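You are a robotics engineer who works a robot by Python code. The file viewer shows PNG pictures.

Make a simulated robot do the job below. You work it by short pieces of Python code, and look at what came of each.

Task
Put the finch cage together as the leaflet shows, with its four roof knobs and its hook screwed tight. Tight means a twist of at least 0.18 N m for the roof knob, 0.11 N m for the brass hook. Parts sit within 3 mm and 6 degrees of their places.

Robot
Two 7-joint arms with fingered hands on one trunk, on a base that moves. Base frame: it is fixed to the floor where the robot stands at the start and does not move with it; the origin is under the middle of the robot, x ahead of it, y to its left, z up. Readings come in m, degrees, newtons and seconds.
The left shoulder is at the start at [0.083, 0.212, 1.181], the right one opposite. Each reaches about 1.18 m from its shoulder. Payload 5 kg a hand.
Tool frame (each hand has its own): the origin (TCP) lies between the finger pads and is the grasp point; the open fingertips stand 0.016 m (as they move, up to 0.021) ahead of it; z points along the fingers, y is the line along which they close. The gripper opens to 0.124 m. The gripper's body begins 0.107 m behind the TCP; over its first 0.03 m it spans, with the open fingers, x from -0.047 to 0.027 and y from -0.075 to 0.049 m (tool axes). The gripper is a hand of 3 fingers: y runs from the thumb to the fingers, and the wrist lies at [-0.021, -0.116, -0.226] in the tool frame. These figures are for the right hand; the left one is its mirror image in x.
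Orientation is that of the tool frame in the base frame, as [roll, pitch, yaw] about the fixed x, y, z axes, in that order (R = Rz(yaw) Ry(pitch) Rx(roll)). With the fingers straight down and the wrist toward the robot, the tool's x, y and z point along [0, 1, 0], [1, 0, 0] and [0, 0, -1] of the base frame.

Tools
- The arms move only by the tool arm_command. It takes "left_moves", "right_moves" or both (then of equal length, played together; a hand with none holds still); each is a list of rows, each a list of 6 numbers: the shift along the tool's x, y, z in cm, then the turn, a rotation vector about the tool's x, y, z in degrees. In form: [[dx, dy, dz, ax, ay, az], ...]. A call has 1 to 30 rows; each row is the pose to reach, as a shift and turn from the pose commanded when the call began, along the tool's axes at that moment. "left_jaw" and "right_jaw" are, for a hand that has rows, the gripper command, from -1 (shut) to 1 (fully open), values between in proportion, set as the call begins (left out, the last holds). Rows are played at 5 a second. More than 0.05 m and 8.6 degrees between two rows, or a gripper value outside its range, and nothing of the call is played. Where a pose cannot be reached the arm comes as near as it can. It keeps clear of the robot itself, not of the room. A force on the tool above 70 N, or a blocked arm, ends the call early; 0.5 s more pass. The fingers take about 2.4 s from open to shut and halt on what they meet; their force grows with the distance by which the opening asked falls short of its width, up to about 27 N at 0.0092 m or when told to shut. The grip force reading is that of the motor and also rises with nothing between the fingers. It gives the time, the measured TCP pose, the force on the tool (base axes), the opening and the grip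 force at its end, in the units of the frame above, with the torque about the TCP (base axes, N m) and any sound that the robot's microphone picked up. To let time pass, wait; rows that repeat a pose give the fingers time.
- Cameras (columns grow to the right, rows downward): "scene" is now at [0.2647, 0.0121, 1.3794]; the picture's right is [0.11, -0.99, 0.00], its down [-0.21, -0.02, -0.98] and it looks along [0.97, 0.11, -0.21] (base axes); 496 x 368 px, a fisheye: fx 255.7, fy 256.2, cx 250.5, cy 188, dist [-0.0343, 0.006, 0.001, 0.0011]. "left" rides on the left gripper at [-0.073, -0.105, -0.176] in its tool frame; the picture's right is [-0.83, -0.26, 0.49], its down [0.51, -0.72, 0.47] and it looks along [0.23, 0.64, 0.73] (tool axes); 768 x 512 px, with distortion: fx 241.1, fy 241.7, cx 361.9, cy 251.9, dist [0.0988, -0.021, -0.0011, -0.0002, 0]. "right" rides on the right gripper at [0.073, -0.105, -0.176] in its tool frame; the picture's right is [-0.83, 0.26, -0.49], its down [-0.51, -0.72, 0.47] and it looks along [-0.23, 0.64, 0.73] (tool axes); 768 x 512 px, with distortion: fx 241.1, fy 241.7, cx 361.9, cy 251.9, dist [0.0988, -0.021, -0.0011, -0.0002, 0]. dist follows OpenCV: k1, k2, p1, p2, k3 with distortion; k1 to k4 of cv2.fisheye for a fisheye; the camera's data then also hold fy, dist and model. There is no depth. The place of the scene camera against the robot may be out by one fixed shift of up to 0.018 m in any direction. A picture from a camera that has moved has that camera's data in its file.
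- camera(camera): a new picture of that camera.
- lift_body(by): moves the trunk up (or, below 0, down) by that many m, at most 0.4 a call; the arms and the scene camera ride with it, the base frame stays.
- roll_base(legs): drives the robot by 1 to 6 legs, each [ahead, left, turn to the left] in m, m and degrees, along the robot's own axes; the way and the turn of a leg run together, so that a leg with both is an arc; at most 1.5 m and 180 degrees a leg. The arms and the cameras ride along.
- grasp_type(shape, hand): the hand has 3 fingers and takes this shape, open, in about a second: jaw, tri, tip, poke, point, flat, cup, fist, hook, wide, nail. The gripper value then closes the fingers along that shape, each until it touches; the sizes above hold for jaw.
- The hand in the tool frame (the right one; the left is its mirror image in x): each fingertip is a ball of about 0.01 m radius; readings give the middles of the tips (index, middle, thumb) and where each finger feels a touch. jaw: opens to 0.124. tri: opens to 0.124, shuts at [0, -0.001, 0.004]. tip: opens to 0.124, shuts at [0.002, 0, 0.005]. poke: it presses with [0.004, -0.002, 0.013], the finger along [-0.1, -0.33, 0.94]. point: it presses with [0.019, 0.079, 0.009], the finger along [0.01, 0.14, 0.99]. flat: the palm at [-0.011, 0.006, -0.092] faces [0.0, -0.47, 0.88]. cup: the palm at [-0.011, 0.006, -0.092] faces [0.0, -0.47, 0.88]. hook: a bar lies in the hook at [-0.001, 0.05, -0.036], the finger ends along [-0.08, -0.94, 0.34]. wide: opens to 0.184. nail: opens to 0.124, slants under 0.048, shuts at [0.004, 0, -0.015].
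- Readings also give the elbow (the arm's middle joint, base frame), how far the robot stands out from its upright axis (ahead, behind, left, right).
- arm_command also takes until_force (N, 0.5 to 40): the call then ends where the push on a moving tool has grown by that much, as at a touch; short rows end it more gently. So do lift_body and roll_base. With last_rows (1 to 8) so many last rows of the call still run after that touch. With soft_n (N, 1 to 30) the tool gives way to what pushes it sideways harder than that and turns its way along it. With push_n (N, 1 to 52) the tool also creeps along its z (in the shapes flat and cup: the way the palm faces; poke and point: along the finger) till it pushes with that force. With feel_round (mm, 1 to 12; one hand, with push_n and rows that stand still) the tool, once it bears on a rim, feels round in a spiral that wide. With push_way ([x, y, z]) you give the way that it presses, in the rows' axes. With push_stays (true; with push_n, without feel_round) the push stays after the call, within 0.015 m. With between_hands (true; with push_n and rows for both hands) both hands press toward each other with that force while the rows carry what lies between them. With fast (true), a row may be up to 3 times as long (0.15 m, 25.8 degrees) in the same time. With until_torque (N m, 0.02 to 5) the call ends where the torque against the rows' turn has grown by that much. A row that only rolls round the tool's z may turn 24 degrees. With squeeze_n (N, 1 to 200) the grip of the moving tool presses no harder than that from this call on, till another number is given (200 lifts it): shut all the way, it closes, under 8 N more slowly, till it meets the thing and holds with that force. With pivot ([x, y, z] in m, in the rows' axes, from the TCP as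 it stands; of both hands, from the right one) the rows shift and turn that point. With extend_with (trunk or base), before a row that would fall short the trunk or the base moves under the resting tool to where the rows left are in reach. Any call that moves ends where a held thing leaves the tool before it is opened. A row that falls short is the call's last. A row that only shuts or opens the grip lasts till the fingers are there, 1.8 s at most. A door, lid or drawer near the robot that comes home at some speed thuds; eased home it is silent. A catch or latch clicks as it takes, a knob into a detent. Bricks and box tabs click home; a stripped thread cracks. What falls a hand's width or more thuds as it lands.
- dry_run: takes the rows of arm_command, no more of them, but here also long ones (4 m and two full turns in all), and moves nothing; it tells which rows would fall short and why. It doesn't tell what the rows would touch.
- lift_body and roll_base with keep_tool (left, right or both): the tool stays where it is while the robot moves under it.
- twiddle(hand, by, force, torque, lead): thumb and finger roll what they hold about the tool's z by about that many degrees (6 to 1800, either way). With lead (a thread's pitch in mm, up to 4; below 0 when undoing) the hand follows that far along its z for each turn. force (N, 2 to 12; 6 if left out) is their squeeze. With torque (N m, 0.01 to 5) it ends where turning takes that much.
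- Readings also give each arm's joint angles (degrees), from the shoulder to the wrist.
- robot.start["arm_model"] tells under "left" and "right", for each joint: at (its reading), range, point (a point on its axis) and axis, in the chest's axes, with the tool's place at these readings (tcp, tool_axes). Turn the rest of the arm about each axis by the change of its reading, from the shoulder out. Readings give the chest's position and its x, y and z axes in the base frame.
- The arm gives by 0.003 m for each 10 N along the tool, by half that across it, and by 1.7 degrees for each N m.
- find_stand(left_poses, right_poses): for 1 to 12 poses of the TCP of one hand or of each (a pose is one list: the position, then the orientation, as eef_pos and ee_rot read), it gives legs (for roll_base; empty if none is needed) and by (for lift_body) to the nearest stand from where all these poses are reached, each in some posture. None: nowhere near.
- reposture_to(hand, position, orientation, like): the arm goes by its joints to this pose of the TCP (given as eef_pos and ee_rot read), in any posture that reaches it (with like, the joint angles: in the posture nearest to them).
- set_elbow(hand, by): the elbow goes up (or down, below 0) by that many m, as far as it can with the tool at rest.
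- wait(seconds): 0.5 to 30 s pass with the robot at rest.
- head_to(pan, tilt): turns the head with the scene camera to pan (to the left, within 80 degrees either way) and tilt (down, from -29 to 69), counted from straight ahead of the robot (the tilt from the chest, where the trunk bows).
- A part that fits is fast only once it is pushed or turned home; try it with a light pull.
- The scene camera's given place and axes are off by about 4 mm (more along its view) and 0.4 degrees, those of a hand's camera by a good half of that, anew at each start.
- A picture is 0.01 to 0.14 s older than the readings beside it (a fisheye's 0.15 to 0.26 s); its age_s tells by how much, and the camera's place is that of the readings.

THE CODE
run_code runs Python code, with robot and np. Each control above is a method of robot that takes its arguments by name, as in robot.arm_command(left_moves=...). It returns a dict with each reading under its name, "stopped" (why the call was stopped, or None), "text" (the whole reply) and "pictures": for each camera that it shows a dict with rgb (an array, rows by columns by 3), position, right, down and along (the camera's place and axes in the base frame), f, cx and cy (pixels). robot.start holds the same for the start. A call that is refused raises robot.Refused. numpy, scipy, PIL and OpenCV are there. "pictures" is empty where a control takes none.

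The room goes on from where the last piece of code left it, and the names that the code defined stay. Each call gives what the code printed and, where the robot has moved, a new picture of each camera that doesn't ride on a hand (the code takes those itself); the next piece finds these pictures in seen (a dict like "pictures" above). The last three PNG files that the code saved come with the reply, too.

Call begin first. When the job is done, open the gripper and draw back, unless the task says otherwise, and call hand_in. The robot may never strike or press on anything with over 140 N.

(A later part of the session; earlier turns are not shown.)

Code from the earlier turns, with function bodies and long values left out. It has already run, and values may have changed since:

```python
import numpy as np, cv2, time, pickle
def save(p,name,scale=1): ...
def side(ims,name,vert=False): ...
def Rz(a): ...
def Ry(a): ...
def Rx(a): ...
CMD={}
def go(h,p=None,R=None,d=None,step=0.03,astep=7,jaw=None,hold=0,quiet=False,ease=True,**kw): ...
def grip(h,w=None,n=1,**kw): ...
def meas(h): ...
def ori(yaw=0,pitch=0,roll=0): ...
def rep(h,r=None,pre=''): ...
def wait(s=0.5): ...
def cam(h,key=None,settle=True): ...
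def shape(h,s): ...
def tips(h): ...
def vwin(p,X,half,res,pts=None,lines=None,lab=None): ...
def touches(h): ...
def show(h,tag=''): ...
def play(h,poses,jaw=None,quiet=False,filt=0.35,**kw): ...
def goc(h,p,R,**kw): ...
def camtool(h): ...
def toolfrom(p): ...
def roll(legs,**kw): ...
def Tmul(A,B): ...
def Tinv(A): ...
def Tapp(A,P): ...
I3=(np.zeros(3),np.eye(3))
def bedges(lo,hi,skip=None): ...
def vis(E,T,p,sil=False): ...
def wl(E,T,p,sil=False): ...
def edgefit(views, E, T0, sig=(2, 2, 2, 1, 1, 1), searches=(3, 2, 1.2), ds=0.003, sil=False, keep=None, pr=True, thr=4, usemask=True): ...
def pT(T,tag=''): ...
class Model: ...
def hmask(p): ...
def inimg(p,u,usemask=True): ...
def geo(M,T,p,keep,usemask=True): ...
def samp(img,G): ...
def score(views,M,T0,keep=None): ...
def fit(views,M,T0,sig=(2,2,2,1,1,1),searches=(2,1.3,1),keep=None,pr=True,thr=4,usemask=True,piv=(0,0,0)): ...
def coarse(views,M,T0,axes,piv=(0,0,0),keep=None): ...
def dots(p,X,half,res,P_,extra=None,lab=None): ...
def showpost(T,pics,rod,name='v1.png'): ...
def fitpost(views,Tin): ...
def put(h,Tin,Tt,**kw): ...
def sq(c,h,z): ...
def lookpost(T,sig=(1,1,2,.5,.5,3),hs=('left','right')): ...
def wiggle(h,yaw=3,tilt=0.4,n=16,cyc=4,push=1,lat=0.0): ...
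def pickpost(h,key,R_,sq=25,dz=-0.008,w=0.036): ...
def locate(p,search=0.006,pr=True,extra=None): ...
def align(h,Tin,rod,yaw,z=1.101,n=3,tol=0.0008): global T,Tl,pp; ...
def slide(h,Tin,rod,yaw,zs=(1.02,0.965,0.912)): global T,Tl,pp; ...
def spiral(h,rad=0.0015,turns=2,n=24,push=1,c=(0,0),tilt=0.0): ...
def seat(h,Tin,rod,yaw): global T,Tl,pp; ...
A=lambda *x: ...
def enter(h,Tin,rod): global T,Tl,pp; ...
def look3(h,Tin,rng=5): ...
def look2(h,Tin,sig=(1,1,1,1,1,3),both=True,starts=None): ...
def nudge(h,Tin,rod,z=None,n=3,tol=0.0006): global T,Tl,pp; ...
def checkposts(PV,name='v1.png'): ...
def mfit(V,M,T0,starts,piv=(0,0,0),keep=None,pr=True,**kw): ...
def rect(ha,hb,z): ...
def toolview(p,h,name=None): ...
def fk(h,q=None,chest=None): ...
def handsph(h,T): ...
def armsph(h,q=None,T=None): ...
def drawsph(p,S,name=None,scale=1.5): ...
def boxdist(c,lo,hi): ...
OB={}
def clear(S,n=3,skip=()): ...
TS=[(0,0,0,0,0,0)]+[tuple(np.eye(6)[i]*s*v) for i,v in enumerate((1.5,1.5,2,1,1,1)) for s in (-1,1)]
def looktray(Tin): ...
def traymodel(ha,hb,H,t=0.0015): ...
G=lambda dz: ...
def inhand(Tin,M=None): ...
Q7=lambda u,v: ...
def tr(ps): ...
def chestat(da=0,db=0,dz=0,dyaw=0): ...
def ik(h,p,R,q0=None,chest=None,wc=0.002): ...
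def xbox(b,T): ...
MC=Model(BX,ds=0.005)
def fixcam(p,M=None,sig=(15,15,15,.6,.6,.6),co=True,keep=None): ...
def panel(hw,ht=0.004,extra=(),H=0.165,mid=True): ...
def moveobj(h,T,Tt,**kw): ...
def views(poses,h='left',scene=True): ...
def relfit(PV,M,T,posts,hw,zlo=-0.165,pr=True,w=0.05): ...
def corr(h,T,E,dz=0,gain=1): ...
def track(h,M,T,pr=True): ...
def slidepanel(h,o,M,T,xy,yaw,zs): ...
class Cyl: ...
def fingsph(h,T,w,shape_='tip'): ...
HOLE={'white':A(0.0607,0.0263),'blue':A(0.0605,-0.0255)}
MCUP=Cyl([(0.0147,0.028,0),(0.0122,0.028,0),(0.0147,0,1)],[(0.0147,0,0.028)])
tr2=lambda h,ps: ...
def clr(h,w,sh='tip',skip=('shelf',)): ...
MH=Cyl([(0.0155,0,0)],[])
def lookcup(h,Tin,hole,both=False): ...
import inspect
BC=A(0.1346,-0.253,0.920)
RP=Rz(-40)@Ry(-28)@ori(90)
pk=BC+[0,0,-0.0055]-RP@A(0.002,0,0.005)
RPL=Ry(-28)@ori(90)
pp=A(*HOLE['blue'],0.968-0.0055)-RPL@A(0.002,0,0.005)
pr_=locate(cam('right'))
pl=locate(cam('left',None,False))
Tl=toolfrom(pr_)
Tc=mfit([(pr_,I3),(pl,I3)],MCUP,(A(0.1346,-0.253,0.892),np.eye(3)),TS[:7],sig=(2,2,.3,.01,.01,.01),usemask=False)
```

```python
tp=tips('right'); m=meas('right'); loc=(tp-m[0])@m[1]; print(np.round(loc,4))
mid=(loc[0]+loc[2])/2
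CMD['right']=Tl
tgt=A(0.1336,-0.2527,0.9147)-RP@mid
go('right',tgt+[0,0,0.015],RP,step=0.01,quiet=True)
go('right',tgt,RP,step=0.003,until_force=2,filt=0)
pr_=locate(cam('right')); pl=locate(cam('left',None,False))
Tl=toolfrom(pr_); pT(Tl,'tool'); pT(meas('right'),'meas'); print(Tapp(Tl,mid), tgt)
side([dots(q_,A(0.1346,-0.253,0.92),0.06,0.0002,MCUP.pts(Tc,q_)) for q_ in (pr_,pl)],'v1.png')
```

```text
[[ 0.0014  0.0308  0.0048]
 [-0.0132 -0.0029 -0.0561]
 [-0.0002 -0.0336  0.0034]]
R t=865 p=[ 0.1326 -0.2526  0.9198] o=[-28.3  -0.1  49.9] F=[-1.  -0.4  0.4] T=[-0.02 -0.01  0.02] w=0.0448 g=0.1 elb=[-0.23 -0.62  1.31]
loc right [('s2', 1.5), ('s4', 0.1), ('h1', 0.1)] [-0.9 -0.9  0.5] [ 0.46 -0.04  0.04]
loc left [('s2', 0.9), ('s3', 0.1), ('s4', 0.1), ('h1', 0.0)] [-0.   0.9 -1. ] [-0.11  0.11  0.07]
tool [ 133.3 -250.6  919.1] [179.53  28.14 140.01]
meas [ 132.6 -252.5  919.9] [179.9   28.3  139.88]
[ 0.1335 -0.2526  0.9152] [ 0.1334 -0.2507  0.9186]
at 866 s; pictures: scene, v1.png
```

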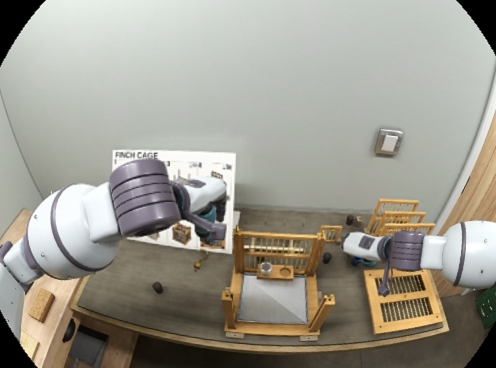

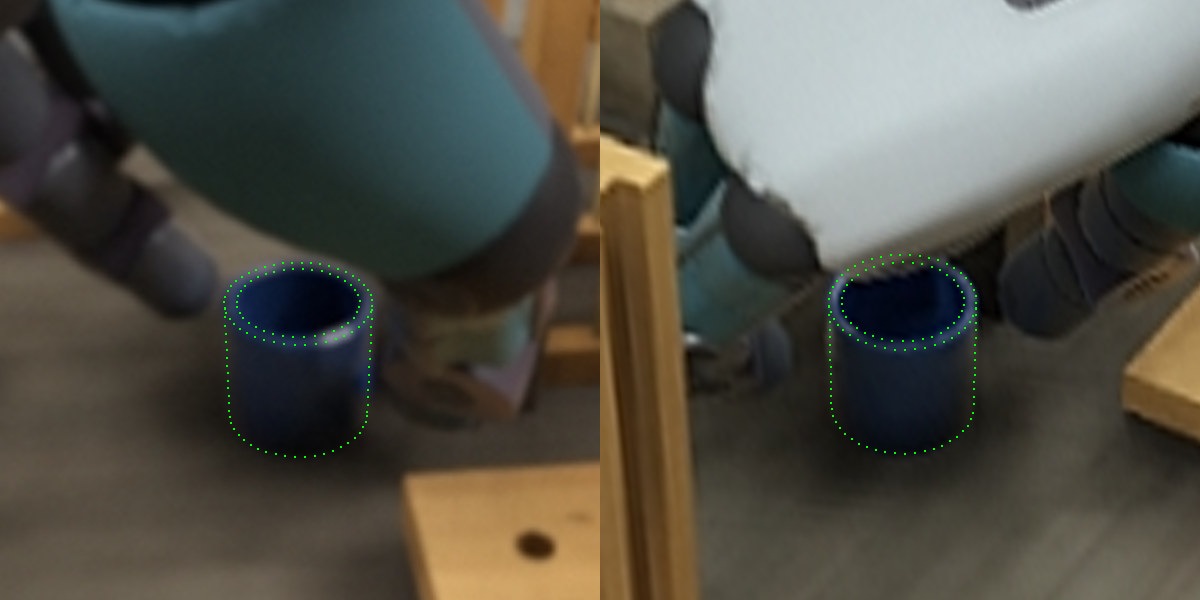

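```python
go('right',d=[0,0,-0.0008],quiet=True,filt=0)
r=grip('right',None,3,squeeze_n=6)
print(r['text'][:900])
go('right',d=[0,0,0.008],step=0.003,hold=2,filt=0)
pr_=locate(cam('right')); pl=locate(cam('left',None,False))
Tl=toolfrom(pr_)
Tc=mfit([(pr_,I3),(pl,I3)],MCUP,(A(0.1336,-0.2527,0.900),np.eye(3)),TS[:7],sig=(2,2,2,3,3,.01),usemask=False,piv=(0,0,0.023))
pT(Tc,'cup'); TinB=Tmul(Tinv(Tl),Tc); pT(TinB,'in'); print(Tapp(TinB,(0,0,0.028)))
side([dots(q_,A(0.1346,-0.253,0.92),0.06,0.0002,MCUP.pts(Tc,q_)) for q_ in (pr_,pl)],'v1.png')
```

```text
R t=868 p=[ 0.1336 -0.2524  0.9184] o=[-28.3  -0.1  49.9] F=[0.3 0.9 0.1] T=[-0.   -0.03  0.05] w=0.0259 g=5.9 elb=[-0.24 -0.62  1.31] |right_mean force: [-0.14, -0.27, 0.28] |right_touch: [[0.0014, 0.0138, 0.0054], None, [0.0001, -0.0162, 0.0031]]
time: 868.4
left_eef_pos: [0.8186, 0.1184, 1.1197]
left_ee_rot: [170.1, 0.0, 87.5]
left_wrist_force: [0.4, 0.0, 0.5]
left_mean force: [-0.11, -0.07, -0.13]
left_ft_torque: [0.0, 0.01, -0.01]
left_gripper_width: 0.0358
left_grip_force: 0.1
left_shape: tip
left_fingertips: [[-0.0006, 0.0289, 0.005], [0.0135, -0.0041, -0.0573], [-0.0005, -0.0306, 0.0037]]
left_joint angles: [58.7, 52.3, -48.5, 143.1, 34.9, -91.1, 59.7]
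left_elbow: [0.5056, 0.5279, 1.1624]
right_eef_pos: [0.9538, -0.261, 0.9184]
right_ee_rot: [179.9, 28.3, 147.3]
right_wrist_force: [0.2, 0.9, 0.1]
right_mean force: [-0.14, -0.27, 0.28]
right_ft_torque: [0.0, -0.03, 0.05]
right_gripper_width: 0.0259
right_grip_force: 5.9
right_shape: tip
right_fingertips: [[0.0018, 0.0209, 0.0051], [-0.0124, -0.0048, -0.069], [0.0001, -0.0249, 0.0032]]
right_touch: [[0.0014, 0.0138, 0.0054], -, [0.0001, -0.0162, 0.0031]]
right_joint angles: [
R t=870 p=[ 0.1338 -0.2509  0.9272] o=[-28.3  -0.1  49.9] F=[-0.2  0.4 -0.4] T=[-0.02 -0.01  0.02] w=0.0259 g=5.7 elb=[-0.24 -0.62  1.31] |right_mean force: [0.02, 0.57, -0.04] |right_touch: [[0.0019, 0.0135, 0.0051], None, [-0.0002, -0.0155, 0.0036]]
loc right [('s2', 1.6), ('s4', 0.1), ('h1', 0.1)] [-1.5 -0.2 -0.1] [ 0.2  -0.17 -0.06]
loc left [('s2', 0.9), ('s3', 0.1), ('s4', 0.1), ('h1', 0.0)] [ 0.   1.2 -0.9] [-0.08  0.13  0.05]
score 7.87 fit n [(87, 134), (128, 135)] med px 0.26 d [ 0.   -0.03 -0.09] [ 0.02 -0.07 -0.  ]
cup [ 133.1 -252.2  900.4] [0.04 2.21 0.  ]
in [10.8 -2.1 23.4] [-160.87  -23.41  135.72]
[-0.0031 -0.0013 -0.0009]
at 870 s; pictures: scene, v1.png
```

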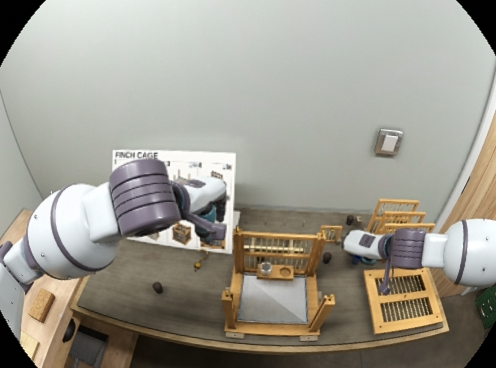

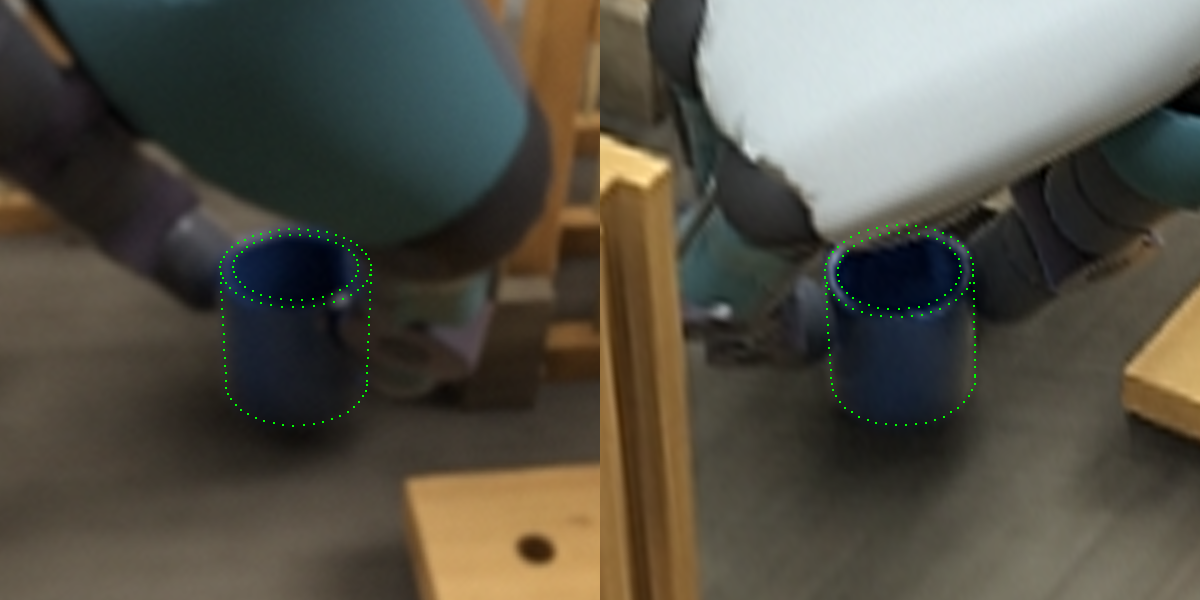

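```python
wait(3)
pr_=locate(cam('right'),pr=False); pl=locate(cam('left',None,False),pr=False); Tl=toolfrom(pr_)
Tc=mfit([(pr_,I3),(pl,I3)],MCUP,Tc,TS[:1],sig=(2,2,2,3,3,.01),usemask=False,piv=(0,0,0.023)); T2=Tmul(Tinv(Tl),Tc); pT(T2,'in'); 
ok=np.linalg.norm(Tapp(T2,(0,0,0.028))-Tapp(TinB,(0,0,0.028)))<0.0008
print(ok,Tapp(T2,(0,0,0.028)))
if ok:
    TinB=T2
    go('right',d=[0,0.004,0.10],step=0.02,quiet=True)
    go('right',d=[0,0.0,0.115],step=0.02,quiet=True)
    put('right',TinB,(A(HOLE['blue'][0]-0.02,HOLE['blue'][1],1.115),Rz(40)),step=0.02,astep=4)
    print(clr('right',0.027))
    pl=cam('left'); save(pl,'l.png',1.5)
```

```text
score 7.71 fit n [(99, 134), (128, 135)] med px 0.22 d [-0.06  0.02  0.09] [-0.38 -0.63 -0.  ]
in [10.6 -2.2 23.9] [-161.71  -22.54  136.05]
True [-0.0028 -0.0014 -0.0006]
R t=881 p=[ 0.0388 -0.0244  1.1414] o=[-28.6  -1.8  90.4] F=[-0.8 -0.3 -0.1] T=[-0.01  0.    0.01] w=0.0265 g=5.9 elb=[-0.16 -0.57  1.41] |right_touch: [[0.0021, 0.0139, 0.0048], None, [0.0012, -0.016, 0.002]]
[(0.068, 32, 'rodBR'), (0.069, 31, 'rodBR'), (0.069, 32, 'back')]
at 882 s; pictures: scene, l.png
```

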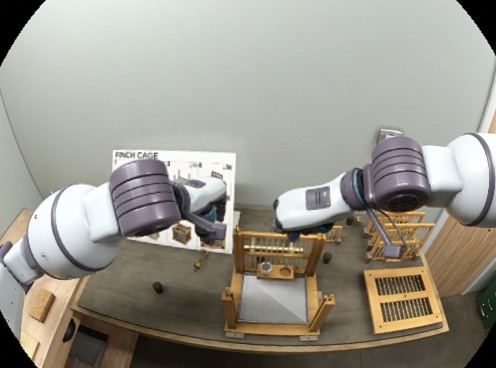

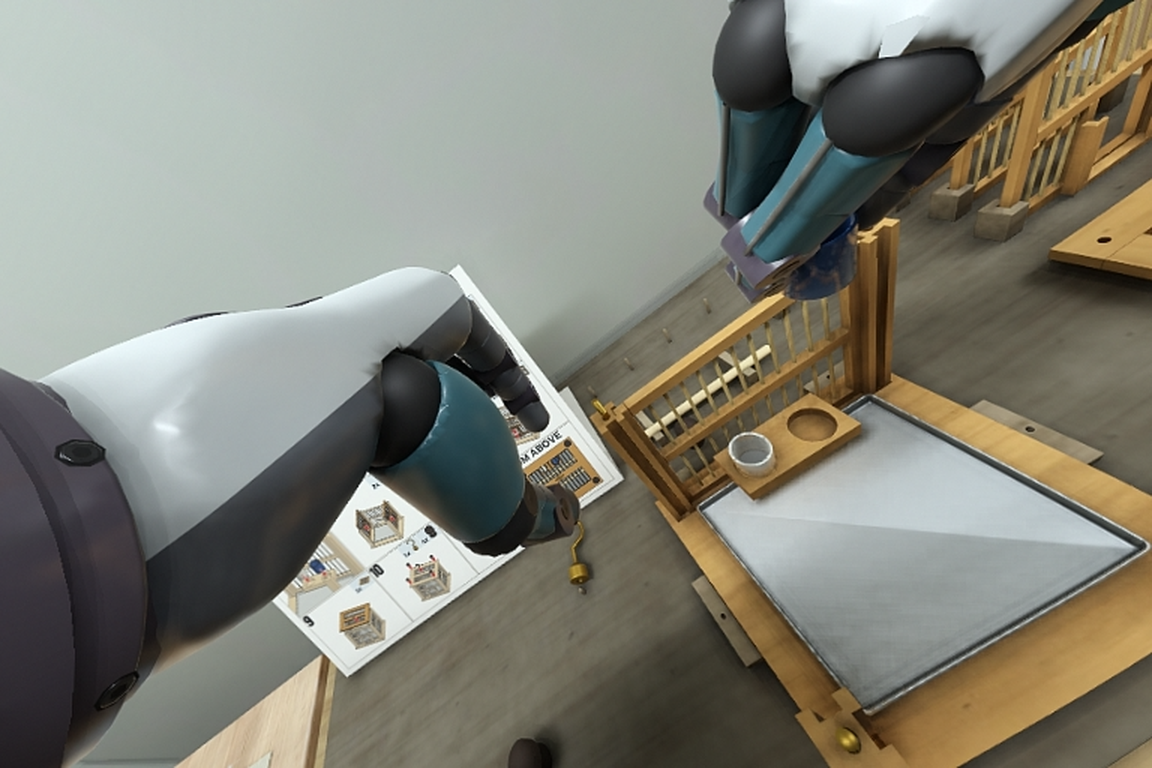

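```python
S=fingsph('right',I3,0.027,'tip')
for i,s in enumerate(S): print(i,np.round(s[0]*1000,1) if len(s)==2 else np.round(s,4),s[1] if len(s)==2 else '')
def cupclear(S,c=(0.0605,0.0264),zt=0.968,r=0.0147):
    out=[]
    for i,(p_,rr) in enumerate(S):
        dr=max(np.hypot(p_[0]-c[0],p_[1]-c[1])-r,0); dz=max(p_[2]-zt,0); out.append((round(np.hypot(dr,dz)-rr,4),i))
    return sorted(out)[:2]
for yw in (0,10,15,20,25):
  for z in (0.940,0.944):
    T_=Tmul((A(*HOLE['blue'],z),Rz(40+yw)),Tinv(TinB))
    for w in (0.027,0.034):
        S=fingsph('right',T_,w,'tip'); print(yw,z,w,cupclear(S),clear(S,2,skip=('shelf',)))
```

```text
0 [   0.  -35. -120.] 0.018
1 [  0.  -38.2 -99.5] 0.017339999999999998
2 [  0.  -41.5 -78.5] 0.01666
3 [  0.  -44.8 -58. ] 0.016
4 [  0.  -42.3 -44.1] 0.015174999999999998
5 [  0.  -39.7 -29.9] 0.014325000000000001
6 [  0.  -37.3 -16. ] 0.0135
7 [  0.  -32.4  -9.4] 0.01251
8 [  0.  -27.4  -2.6] 0.01149
9 [  0.  -22.5   4. ] 0.0105
10 [  8.  40. -95.] 0.013
11 [  6.6  42.3 -75.5] 0.013329999999999998
12 [  5.2  44.7 -55.5] 0.013670000000000002
13 [  3.8  47.  -36. ] 0.014
14 [  2.9  43.5 -25.8] 0.013835
15 [  1.9  39.9 -15.2] 0.013665
16 [ 1.  36.4 -5. ] 0.0135
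17 [ 1.  31.8 -1.7] 0.01251
18 [ 1.  27.1  1.7] 0.01149
19 [ 1.  22.5  5. ] 0.0105
20 [-24.  40. -95.] 0.013
21 [-22.7  38.3 -75.2] 0.013329999999999998
22 [-21.3  36.6 -54.8] 0.013670000000000002
23 [-20.  35. -35.] 0.014
24 [-18.7  25.1 -35. ] 0.013835
25 [-17.3  14.9 -35. ] 0.013665
26 [-16.   5. -35.] 0.0135
27 [-15.    2.  -42.3] 0.01251
28 [-14.   -1.  -49.7] 0.01149
29 [-13.  -4. -57.] 0.0105
0 0.94 0.027 [(np.float64(-0.0105), 16), (np.float64(-0.0081), 17)] [(0.008, 23, 'back'), (0.009, 24, 'back')]
0 0.94 0.034 [(np.float64(-0.0113), 17), (np.float64(-0.0104), 16)] [(0.008, 23, 'back'), (0.009, 24, 'back')]
0 0.944 0.027 [(np.float64(-0.0066), 17), (np.float64(-0.0065), 16)] [(0.008, 23, 'back'), (0.009, 24, 'back')]
0 0.944 0.034 [(np.float64(-0.0083), 17), (np.float64(-0.0064), 16)] [(0.008, 23, 'back'), (0.009, 24, 'back')]
10 0.94 0.027 [(np.float64(-0.0076), 16), (np.float64(-0.0051), 17)] [(0.007, 9, 'back'), (0.008, 8, 'back')]
10 0.94 0.034 [(np.float64(-0.0091), 16), (np.float64(-0.0077), 17)] [(0.006, 9, 'back'), (0.007, 8, 'back')]
10 0.944 0.027 [(np.float64(-0.0049), 16), (np.float64(-0.0041), 17)] [(0.007, 9, 'back'), (0.008, 8, 'back')]
10 0.944 0.034 [(np.float64(-0.0062), 17), (np.float64(-0.0058), 16)] [(0.006, 9, 'back'), (0.007, 8, 'back')]
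15 0.94 0.027 [(np.float64(-0.005), 16), (np.float64(-0.003), 17)] [(0.005, 9, 'back'), (0.006, 7, 'back')]
15 0.94 0.034 [(np.float64(-0.0064), 16), (np.float64(-0.0051), 17)] [(0.004, 9, 'back'), (0.005, 8, 'back')]
15 0.944 0.027 [(np.float64(-0.0029), 16), (np.float64(-0.0022), 17)] [(0.005, 9, 'back'), (0.006, 7, 'back')]
15 0.944 0.034 [(np.float64(-0.0041), 17), (np.float64(-0.004), 16)] [(0.004, 9, 'back'), (0.005, 8, 'back')]
20 0.94 0.027 [(np.float64(-0.002), 16), (np.float64(-0.0005), 17)] [(0.003, 8, 'back'), (0.003, 9, 'back')]
20 0.94 0.034 [(np.float64(-0.0031), 16), (np.float64(-0.0023), 17)] [(0.002, 7, 'back'), (0.002, 8, 'back')]
20 0.944 0.027 [(np.float64(-0.0004), 16), (np.float64(0.0001), 17)] [(0.003, 8, 'back'), (0.003, 9, 'back')]
20 0.944 0.034 [(np.float64(-0.0015), 17), (np.float64(-0.0013), 16)] [(0.002, 7, 'back'), (0.002, 8, 'back')]
25 0.94 0.027 [(np.float64(0.0011), 16), (np.float64(0.0021), 17)] [(0.001, 6, 'back'), (0.001, 7, 'back')]
25 0.94 0.034 [(np.float64(0.0003), 16), (np.float64(0.0007), 17)] [(-0.001, 6, 'back'), (-0.0, 7, 'back')]
25 0.944 0.027 [(np.float64(0.0024), 16), (np.float64(0.0026), 17)] [(0.001, 6, 'back'), (0.001, 7, 'back')]
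25 0.944 0.034 [(np.float64(0.0013), 17), (np.float64(0.0017), 16)] [(-0.001, 6, 'back'), (-0.0, 7, 'back')]
at 882 s; pictures: none, as the robot has not moved
```

```python
res=[]
for yw in (18,20,22,24,26,28):
  for rx in (0,2,4):
   for ry in (0,-2,-4):
    for z in (0.942,):
      Rt=Rz(yw)@Rx(rx)@Ry(ry)@Rz(40)
      T_=Tmul((A(*HOLE['blue'],z),Rt),Tinv(TinB)); 
      S=fingsph('right',T_,0.033,'tip'); q=ik('right',*T_)
      c1=cupclear(S)[0][0]; c2=clear(S+armsph('right',q[0],T_),1,skip=('shelf',))[0]
      res.append((round(min(c1,c2[0]),4),yw,rx,ry,c1,c2,np.round(q[0])))
for r_ in sorted(res,key=lambda x:-x[0])[:12]: print(r_)
print([r_ for r_ in res if r_[2]==0 and r_[3]==0])
```

```text
(0.002, 22, 4, -4, np.float64(0.0024), (0.002, 8, 'back'), array([ 71.,  56., -80., 122.,  86., -35., -67.]))
(0.002, 24, 0, -4, np.float64(0.0021), (0.002, 7, 'back'), array([ 62.,  53., -69., 123.,  80., -45., -67.]))
(0.002, 24, 2, -4, np.float64(0.0028), (0.002, 6, 'back'), array([ 57.,  53., -63., 122.,  82., -47., -70.]))
(np.float64(0.0016), 22, 2, -4, np.float64(0.0016), (0.002, 9, 'back'), array([ 57.,  53., -64., 123.,  80., -46., -66.]))
(np.float64(0.0013), 20, 4, -4, np.float64(0.0013), (0.003, 9, 'back'), array([ 67.,  56., -77., 123.,  81., -36., -63.]))
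(0.001, 22, 4, -2, np.float64(0.0016), (0.001, 9, 'back'), array([ 73.,  56., -82., 121.,  88., -36., -67.]))
(0.001, 24, 0, -2, np.float64(0.0012), (0.001, 6, 'back'), array([ 58.,  52., -64., 122.,  81., -50., -67.]))
(0.001, 24, 2, -2, np.float64(0.002), (0.001, 6, 'back'), array([ 64.,  54., -71., 121.,  85., -44., -69.]))
(0.001, 24, 4, -4, np.float64(0.0035), (0.001, 7, 'back'), array([ 63.,  55., -71., 121.,  87., -41., -72.]))
(0.001, 26, 0, -4, np.float64(0.0034), (0.001, 6, 'back'), array([ 61.,  53., -68., 122.,  83., -46., -71.]))
(0.001, 26, 2, -4, np.float64(0.004), (0.001, 6, 'back'), array([ 72.,  55., -81., 121.,  89., -38., -73.]))
(np.float64(0.0009), 22, 4, 0, np.float64(0.0009), (0.001, 6, 'back'), array([ 62.,  53., -68., 120.,  86., -45., -67.]))
[(np.float64(-0.0035), 18, 0, 0, np.float64(-0.0035), (0.003, 8, 'back'), array([ 61.,  52., -67., 123.,  75., -49., -56.])), (np.float64(-0.0023), 20, 0, 0, np.float64(-0.0023), (0.002, 8, 'back'), array([ 61.,  52., -67., 122.,  78., -49., -60.])), (np.float64(-0.001), 22, 0, 0, np.float64(-0.001), (0.001, 7, 'back'), array([ 60.,  51., -66., 122.,  80., -50., -63.])), (0.0, 24, 0, 0, np.float64(0.0003), (0.0, 6, 'back'), array([ 60.,  51., -65., 121.,  82., -51., -66.])), (-0.001, 26, 0, 0, np.float64(0.0016), (-0.001, 6, 'back'), array([ 63.,  51., -68., 120.,  85., -50., -69.])), (-0.003, 28, 0, 0, np.float64(0.0029), (-0.003, 6, 'back'), array([ 64.,  52., -69., 120.,  88., -50., -72.]))]
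at 882 s; pictures: none, as the robot has not moved
```

```python
RtB=Rz(24)@Rx(1)@Ry(-3)@Rz(40)
hb=A(*HOLE['blue'],0)
P_=[Tmul((hb+[-0.014,-0.002,z],RtB),Tinv(TinB)) for z in (1.115,1.05,0.99,0.955)]
tr2('right',P_)
for T_ in P_:
    S=fingsph('right',T_,0.027,'tip'); q=ik('right',*T_); print(cupclear(S),clear(S+armsph('right',q[0],T_),2,skip=('shelf',)))
go('right',*P_[0],astep=4,quiet=True)
go('right',*P_[2],step=0.015,until_force=3)
print(clr('right',0.027))
go('right',*P_[3],step=0.005,until_force=2)
pl=cam('left'); pr_=cam('right',None,False)
side([vwin(q_,A(0.06,0,0.97),0.08,0.00027)[0] for q_ in (pl,pr_)],'v1.png')
```

```text
every row is in reach
[(np.float64(0.1608), 19), (np.float64(0.1628), 18)] [(0.06, 7, 'rodBR'), (0.06, 8, 'rodBR')]
[(np.float64(0.0971), 19), (np.float64(0.099), 18)] [(0.017, 9, 'back'), (0.018, 8, 'back')]
[(np.float64(0.0412), 19), (np.float64(0.0427), 18)] [(0.017, 6, 'back'), (0.017, 7, 'back')]
[(np.float64(0.0178), 18), (np.float64(0.0179), 19)] [(0.017, 6, 'back'), (0.017, 7, 'back')]
R t=890 p=[ 0.0442 -0.0291  1.0158] o=[-31.7  -2.4 114.3] F=[-0.4 -0.2  0.1] T=[0.01 0.01 0.  ] w=0.0265 g=5.9 elb=[-0.15 -0.57  1.35] |right_touch: [[0.0021, 0.0153, 0.0038], None, [0.0009, -0.0152, 0.0032]]
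[(0.015, 29, 'back'), (0.015, 30, 'back'), (0.015, 31, 'back')]
R t=892 p=[ 0.0432 -0.0271  0.9811] o=[-31.7  -2.4 114.3] F=[ 0.  -1.2 -1.4] T=[0.02 0.01 0.  ] w=0.0265 g=5.9 elb=[-0.15 -0.57  1.34] |right_touch: [[0.0018, 0.0152, 0.0052], None, [-0.0001, -0.0151, 0.0023]]
at 892 s; pictures: scene, v1.png
```

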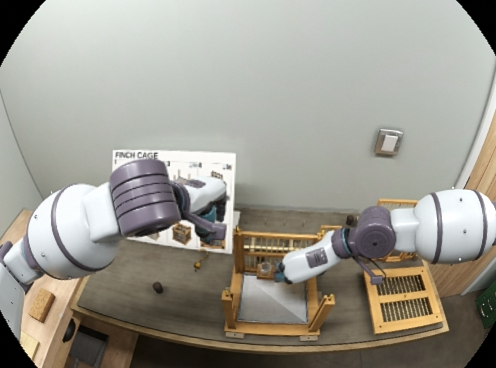

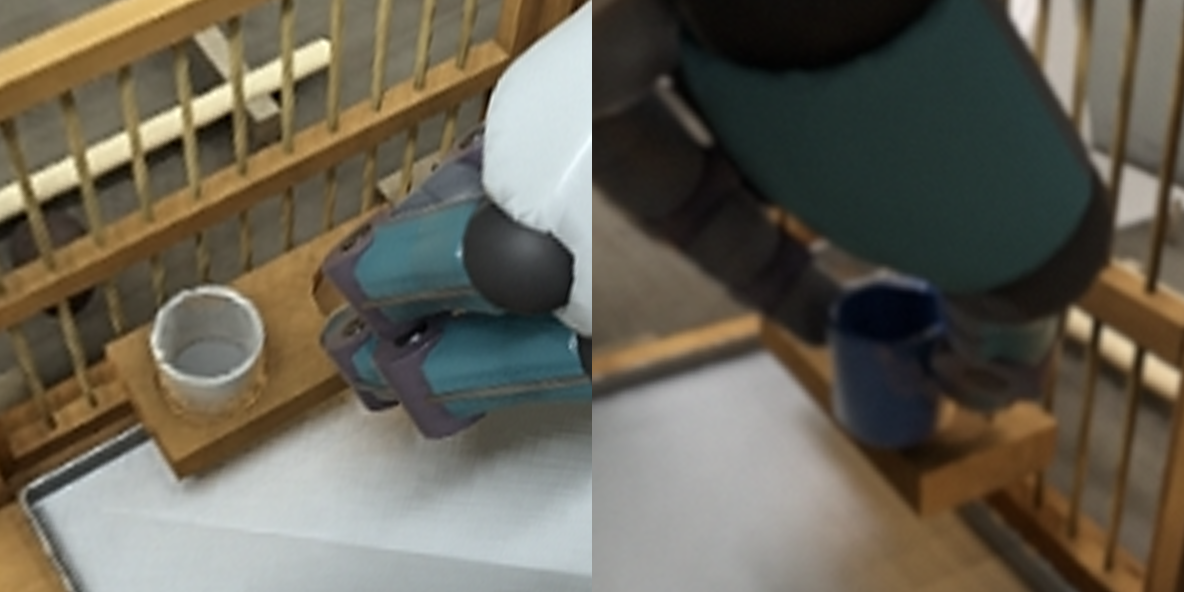

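```python
pr_=locate(pr_); Tl=toolfrom(pr_); pT(Tl,'tool(loc)'); pT(meas('right'),'meas')
fixcam(pr_,sig=(1.5,1.5,1.5,.2,.2,.2),co=False); Tl=toolfrom(pr_); pT(Tl,'tool(fix)')
T2=mfit([(pr_,Tl)],MCUP,TinB,TS[:7],sig=(.7,.7,.4,3,3,.01),piv=(0,0,0.023),usemask=False,pr=True); Tc=Tmul(Tl,T2); pT(Tc,'cup'); pT(Tmul(Tl,TinB),'cup(nominal)')
side([dots(pr_,A(0.06,-0.02,0.96),0.05,0.00014,np.vstack([MCUP.pts(Tc,pr_),MH.pts((A(*HOLE['blue'],0.9478),np.eye(3)),pr_),MC.pts(I3,pr_)]))],'v1.png')
```

```text
loc right [('s3', 0.3), ('s4', 0.1), ('s5', 0.2), ('s6', 0.1)] [-1.2  0.1 -0.8] [ 0.01 -0.01  0.03]
tool(loc) [ 42.9 -27.9 979.4] [ 177.07   31.71 -157.4 ]
meas [ 43.1 -27.1 981.3] [ 177.2    31.7  -157.22]
fit n [(744, 802)] med px 0.24 d [-0.23 -0.52 -0.  ] [-0.01  0.08 -0.14]
tool(fix) [ 43.2 -27.3 979.5] [ 177.09   31.78 -157.25]
score 4.73 fit n [(102, 134)] med px 0.23 d [-0.05  0.12  0.04] [ 0.23  0.35 -0.  ]
cup [ 45.8 -27.4 953.5] [-2.17 -0.36 64.  ]
cup(nominal) [ 46.9 -26.8 953.5] [-1.29 -3.01 64.09]
at 892 s; pictures: v1.png
```

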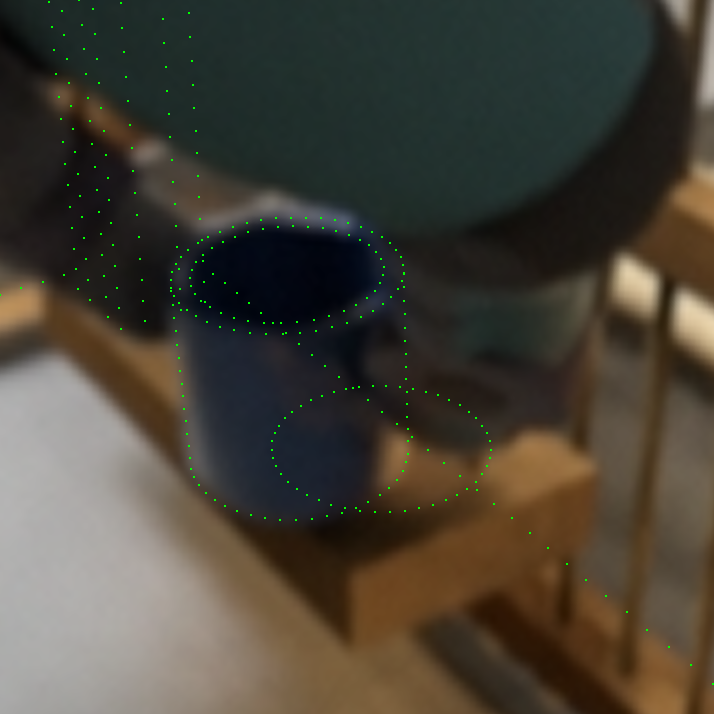

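```python
go('right',d=[0.0140,0.0016,-0.0015],step=0.003,until_force=2.5,filt=0)
def lookblue():
    pr_=locate(cam('right'),pr=False); pl=locate(cam('left',None,False),pr=False)
    fixcam(pr_,sig=(1.5,1.5,1.5,.2,.2,.2),co=False); Tl=toolfrom(pr_); pT(Tl,'tool(fix)')
    T2=mfit([(pr_,Tl)],MCUP,TinB,TS[:7],sig=(.7,.7,.4,3,3,.01),piv=(0,0,0.023),usemask=False,pr=True,keep=lambda X:X[:,2]+Tmul(Tl,TinB)[0][2]>0.947); Tc=Tmul(Tl,T2); pT(Tc,'cup'); pT(Tmul(Tl,TinB),'cup(nominal)')
    side([dots(q_,A(0.06,-0.01,0.96),0.05,0.00017,np.vstack([MCUP.pts(Tc,q_),MH.pts((A(*HOLE['blue'],0.9478),np.eye(3)),q_)])) for q_ in (pr_,pl)],'v1.png')
    return Tl,Tc
Tl,Tc=lookblue()
```

```text
R t=894 p=[ 0.0571 -0.0245  0.9798] o=[-31.7  -2.6 114.3] F=[ 0.6  0.2 -0.5] T=[-0.04 -0.   -0.02] w=0.0274 g=6.1 elb=[-0.14 -0.56  1.34] |right_touch: [[0.0032, 0.014, 0.0039], None, [0.0011, -0.0156, 0.003]]
fit n [(727, 790)] med px 0.22 d [ 0.24 -0.27 -0.55] [-0.02  0.2  -0.26]
tool(fix) [ 57.5 -25.7 978.9] [ 177.05   31.76 -157.2 ]
score 3.68 fit n [(108, 134)] med px 0.23 d [-0.25  0.02  0.11] [-0.07 -0.06 -0.  ]
cup [ 58.8 -25.6 953. ] [-0.64 -2.22 64.15]
cup(nominal) [ 61.2 -25.2 953. ] [-1.24 -3.02 64.17]
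at 895 s; pictures: scene, v1.png
```

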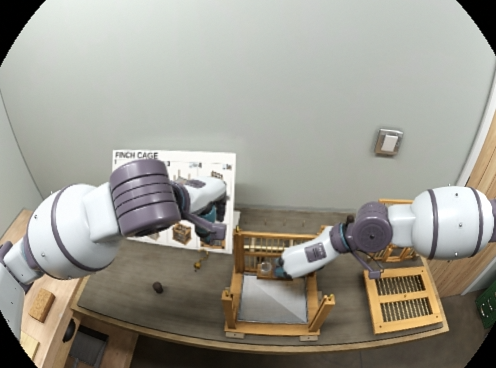

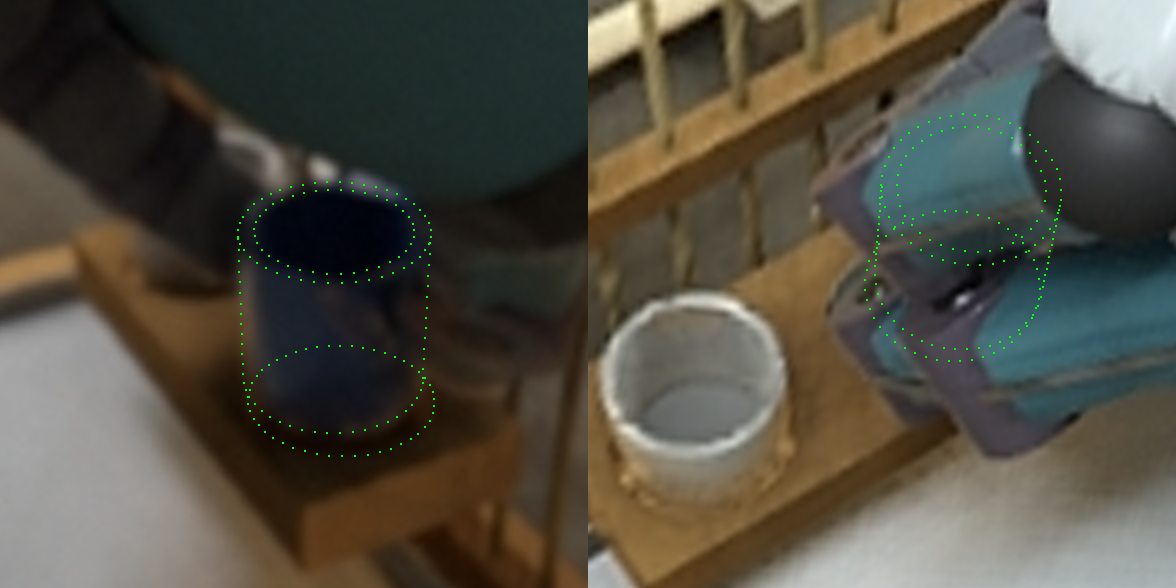

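```python
from PIL import Image, ImageDraw, ImageOps
def bright(im,g=0.55):
    a=np.asarray(im).astype(float)/255; return Image.fromarray((np.clip(a**g*1.15,0,1)*255).astype(np.uint8))
pr_=locate(cam('right','cupb'),pr=False); fixcam(pr_,sig=(1.5,1.5,1.5,.2,.2,.2),co=False)
a=bright(vwin(pr_,A(0.06,-0.025,0.955),0.035,0.00011)[0],0.5)
b=bright(dots(pr_,A(0.06,-0.025,0.955),0.035,0.00011,np.vstack([MCUP.pts(Tc,pr_),MH.pts((A(*HOLE['blue'],0.9478),np.eye(3)),pr_)])),0.5)
side([a,b],'v1.png'); r=wait(1); print(pr_['position'])
```

```text
fit n [(726, 794)] med px 0.22 d [ 0.23 -0.27 -0.48] [-0.    0.2  -0.24]
[-0.0375 -0.1862  1.0858]
at 896 s; pictures: scene, v1.png
```

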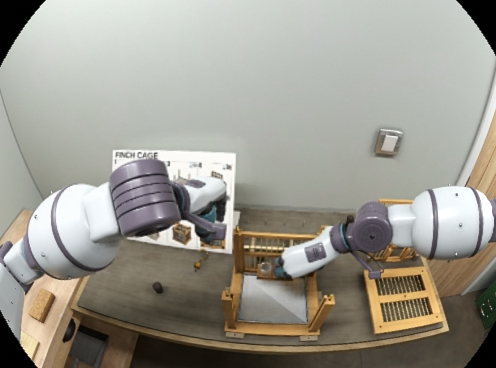

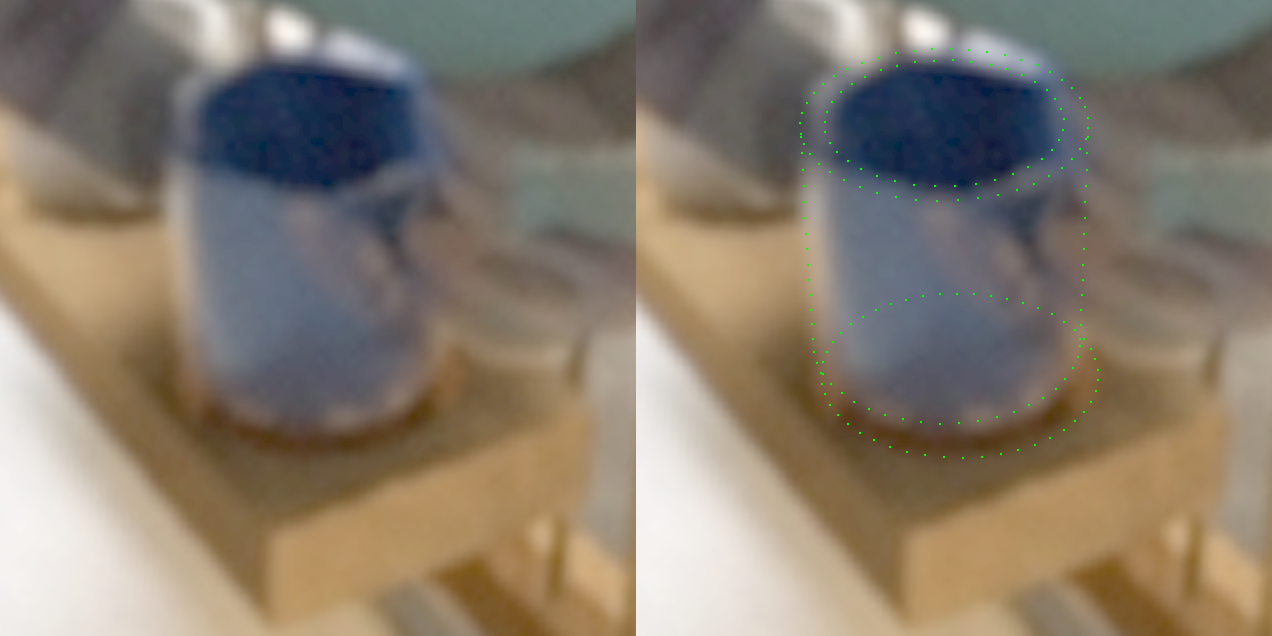

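```python
go('right',d=[0.0008,-0.0002,0],quiet=True,filt=0)
r=go('right',d=[0,0,-0.012],step=0.0007,until_force=1.5,filt=0,ease=False)
wait(1); rep('right')
Tl,Tc=lookblue()
```

```text
R t=900 p=[ 0.0576 -0.0274  0.9681] o=[-31.7  -2.5 114.2] F=[-0.4 -0.   0.1] T=[-0.02 -0.01 -0.01] w=0.0266 g=6.0 elb=[-0.14 -0.56  1.33] |right_touch: [[0.003, 0.0138, 0.0045], None, [0.0002, -0.0162, 0.0035]]
R t=901 p=[ 0.0577 -0.0274  0.9681] o=[-31.7  -2.5 114.2] F=[-0.8  0.5  0.8] T=[ 0.01  0.01 -0.03] w=0.0266 g=5.7 elb=[-0.14 -0.56  1.33]
fit n [(704, 770)] med px 0.24 d [ 0.44 -0.27 -0.74] [ 0.01  0.23 -0.29]
tool(fix) [ 58.2 -26.5 966.9] [ 177.06   31.74 -157.18]
score 6.31 fit n [(81, 106)] med px 0.20 d [ 0.04 -0.04  0.01] [ 0.17 -0.22 -0.  ]
cup [ 59.3 -25.  940.8] [ 2.26 -2.53 64.17]
cup(nominal) [ 61.9 -26.  940.9] [-1.24 -3.   64.17]
at 902 s; pictures: scene, v1.png
```

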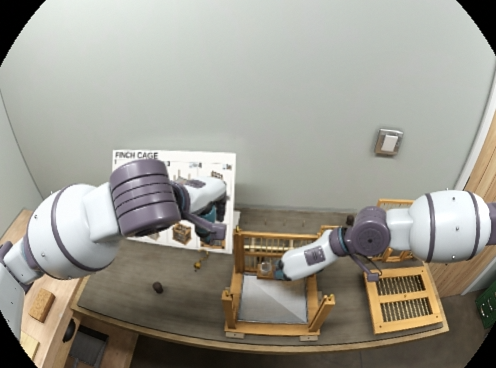

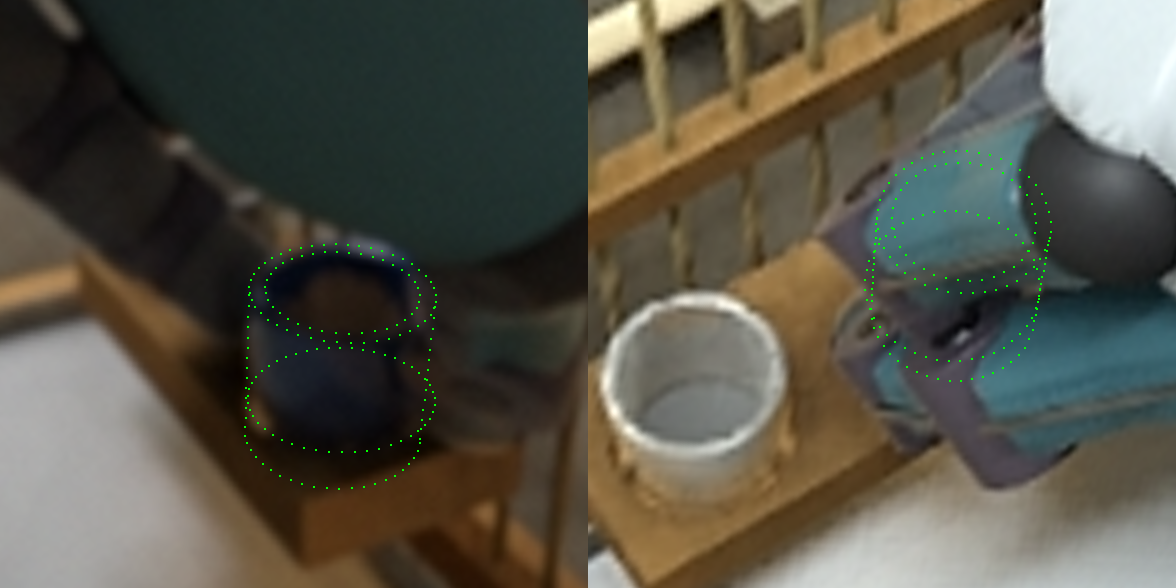

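```python
pr_=locate(cam('right','cupb'),pr=False)
a=bright(vwin(pr_,A(0.06,-0.025,0.955),0.035,0.00011)[0],0.5)
r=go('right',d=[0,0,-0.003],step=0.0005,until_force=1.2,filt=0,ease=False); r=wait(1); rep('right',r)
pr_=locate(cam('right','cupb'),pr=False)
b=bright(vwin(pr_,A(0.06,-0.025,0.955),0.035,0.00011)[0],0.5)
side([a,b],'v1.png')
```

```text
R t=904 p=[ 0.0589 -0.0263  0.9674] o=[-31.7  -2.4 114.2] F=[ 0.1 -0.3  0.8] T=[ 0.01 -0.01 -0.01] w=0.0263 g=6.3 elb=[-0.14 -0.56  1.33] STOP:stopped in row 5 (right hand): the force on the tool changed by as much as was asked; the commanded pose now lies on the row's line, as far along as the tool got |right_touch: [[0.0034, 0.0146, 0.0042], None, [0.0006, -0.0165, 0.0034]] |stopped in row 5 (right hand): the force on the tool changed by as much as was asked; the commanded pose now lies on the row's line, as far along as the tool got
R t=905 p=[ 0.0589 -0.0263  0.9674] o=[-31.7  -2.4 114.2] F=[ 0.5 -0.2  0. ] T=[-0.   -0.01  0.01] w=0.0263 g=6.1 elb=[-0.14 -0.56  1.33] |right_mean force: [-0.03, 0.31, 0.27] |right_touch: [[0.0031, 0.014, 0.0036], None, [0.0001, -0.0157, 0.0043]]
at 906 s; pictures: scene, v1.png
```

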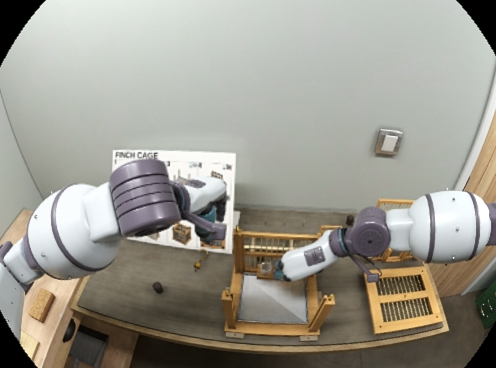

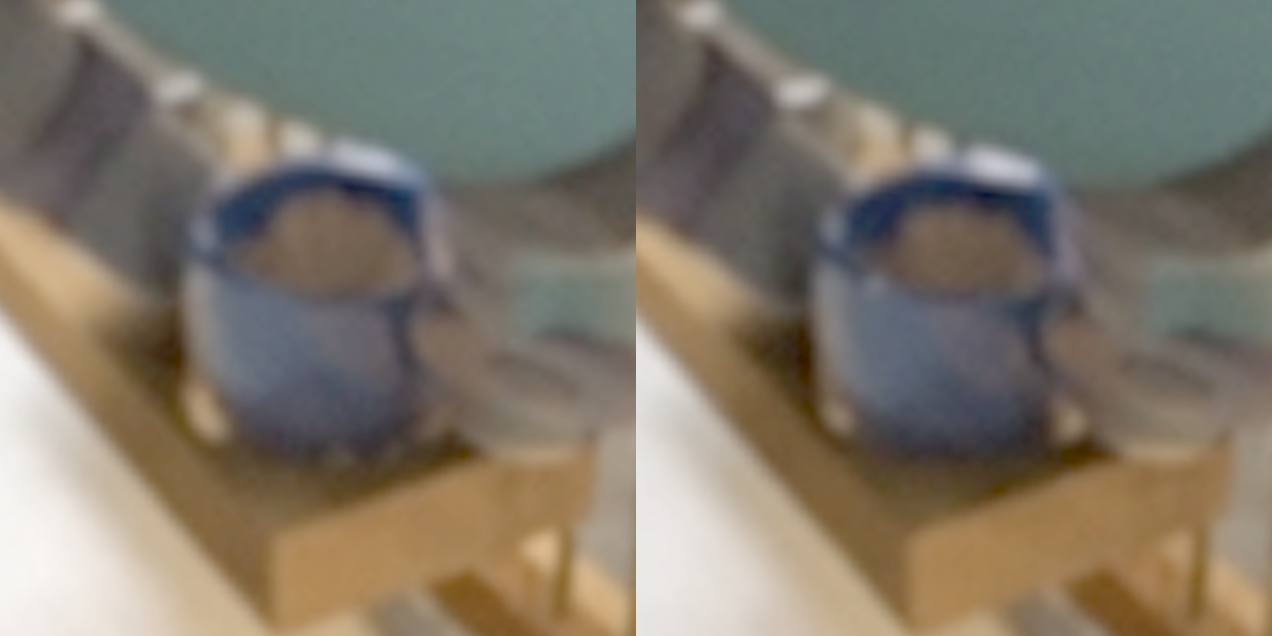

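```python
r=grip('right',0.0345,3)
go('right',d=[-0.002,-0.0005,0.016],step=0.002,until_force=3,filt=0,ease=False)
go('right',d=[-0.015,0,0.03],step=0.01,quiet=True)
go('right',d=[-0.005,-0.0,0.12],step=0.02,quiet=True)
pl=locate(cam('left')); pr_=locate(cam('right',None,False))
for q_ in (pl,pr_): fixcam(q_,sig=(1.5,1.5,1.5,.2,.2,.2),co=False)
TC={}
for k in ('white','blue'):
    TC[k]=mfit([(pl,I3),(pr_,I3)],MCUP,(A(*HOLE[k],0.940),np.eye(3)),TS[:7],sig=(1,1,1.5,3,3,.01),piv=(0,0,0.023),usemask=False,keep=lambda X:X[:,2]>0.009); pT(TC[k],k); print(Tapp(TC[k],(0,0,0.028)))
side([dots(q_,A(0.06,0,0.96),0.055,0.00018,np.vstack([MCUP.pts(TC[k],q_) for k in TC])) for q_ in (pl,pr_)],'v1.png')
```

```text
R t=907 p=[ 0.0589 -0.0263  0.9674] o=[-31.7  -2.4 114.2] F=[-0.5 -0.1 -0.1] T=[-0.01 -0.02  0.01] w=0.0333 g=0.0 elb=[-0.14 -0.56  1.33] |right_mean force: [-0.42, 0.12, 0.17]
R t=909 p=[ 0.0556 -0.0262  0.9829] o=[-31.7  -2.5 114.3] F=[-0.2  1.   1. ] T=[ 0.01 -0.01 -0.02] w=0.0348 g=0.0 elb=[-0.14 -0.56  1.34]
loc left [('s2', 0.6), ('s3', 0.1), ('s4', 0.0), ('h1', 0.1)] [-0.   1.  -0.9] [-0.1   0.13  0.06]
loc right [('s1', 1.0), ('s2', 2.5), ('s3', 0.1), ('s4', 0.3), ('s5', 0.2), ('s6', 0.0)] [-0.  -1.3  0. ] [-0.01  0.1   0.1 ]
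fit n [(536, 596)] med px 0.25 d [-0.18 -0.06 -0.18] [-0.02  0.1  -0.05]
fit n [(930, 1025)] med px 0.24 d [-0.01 -0.82  0.59] [ 0.08  0.1  -0.07]
score 19.87 fit n [(102, 104), (99, 104)] med px 0.35 d [ 0.08 -0.03 -0.16] [ 0.27 -0.27 -0.  ]
white [ 62.3  25.5 940.9] [-1.99 -3.82  0.08]
[0.0604 0.0264 0.9689]
score 13.08 fit n [(101, 104), (79, 104)] med px 0.34 d [ 0.05 -0.07  0.02] [-0.23 -0.42  0.  ]
blue [ 60.7 -25.9 940.5] [-0.43 -3.11  0.01]
[ 0.0592 -0.0257  0.9685]
at 914 s; pictures: scene, v1.png
```

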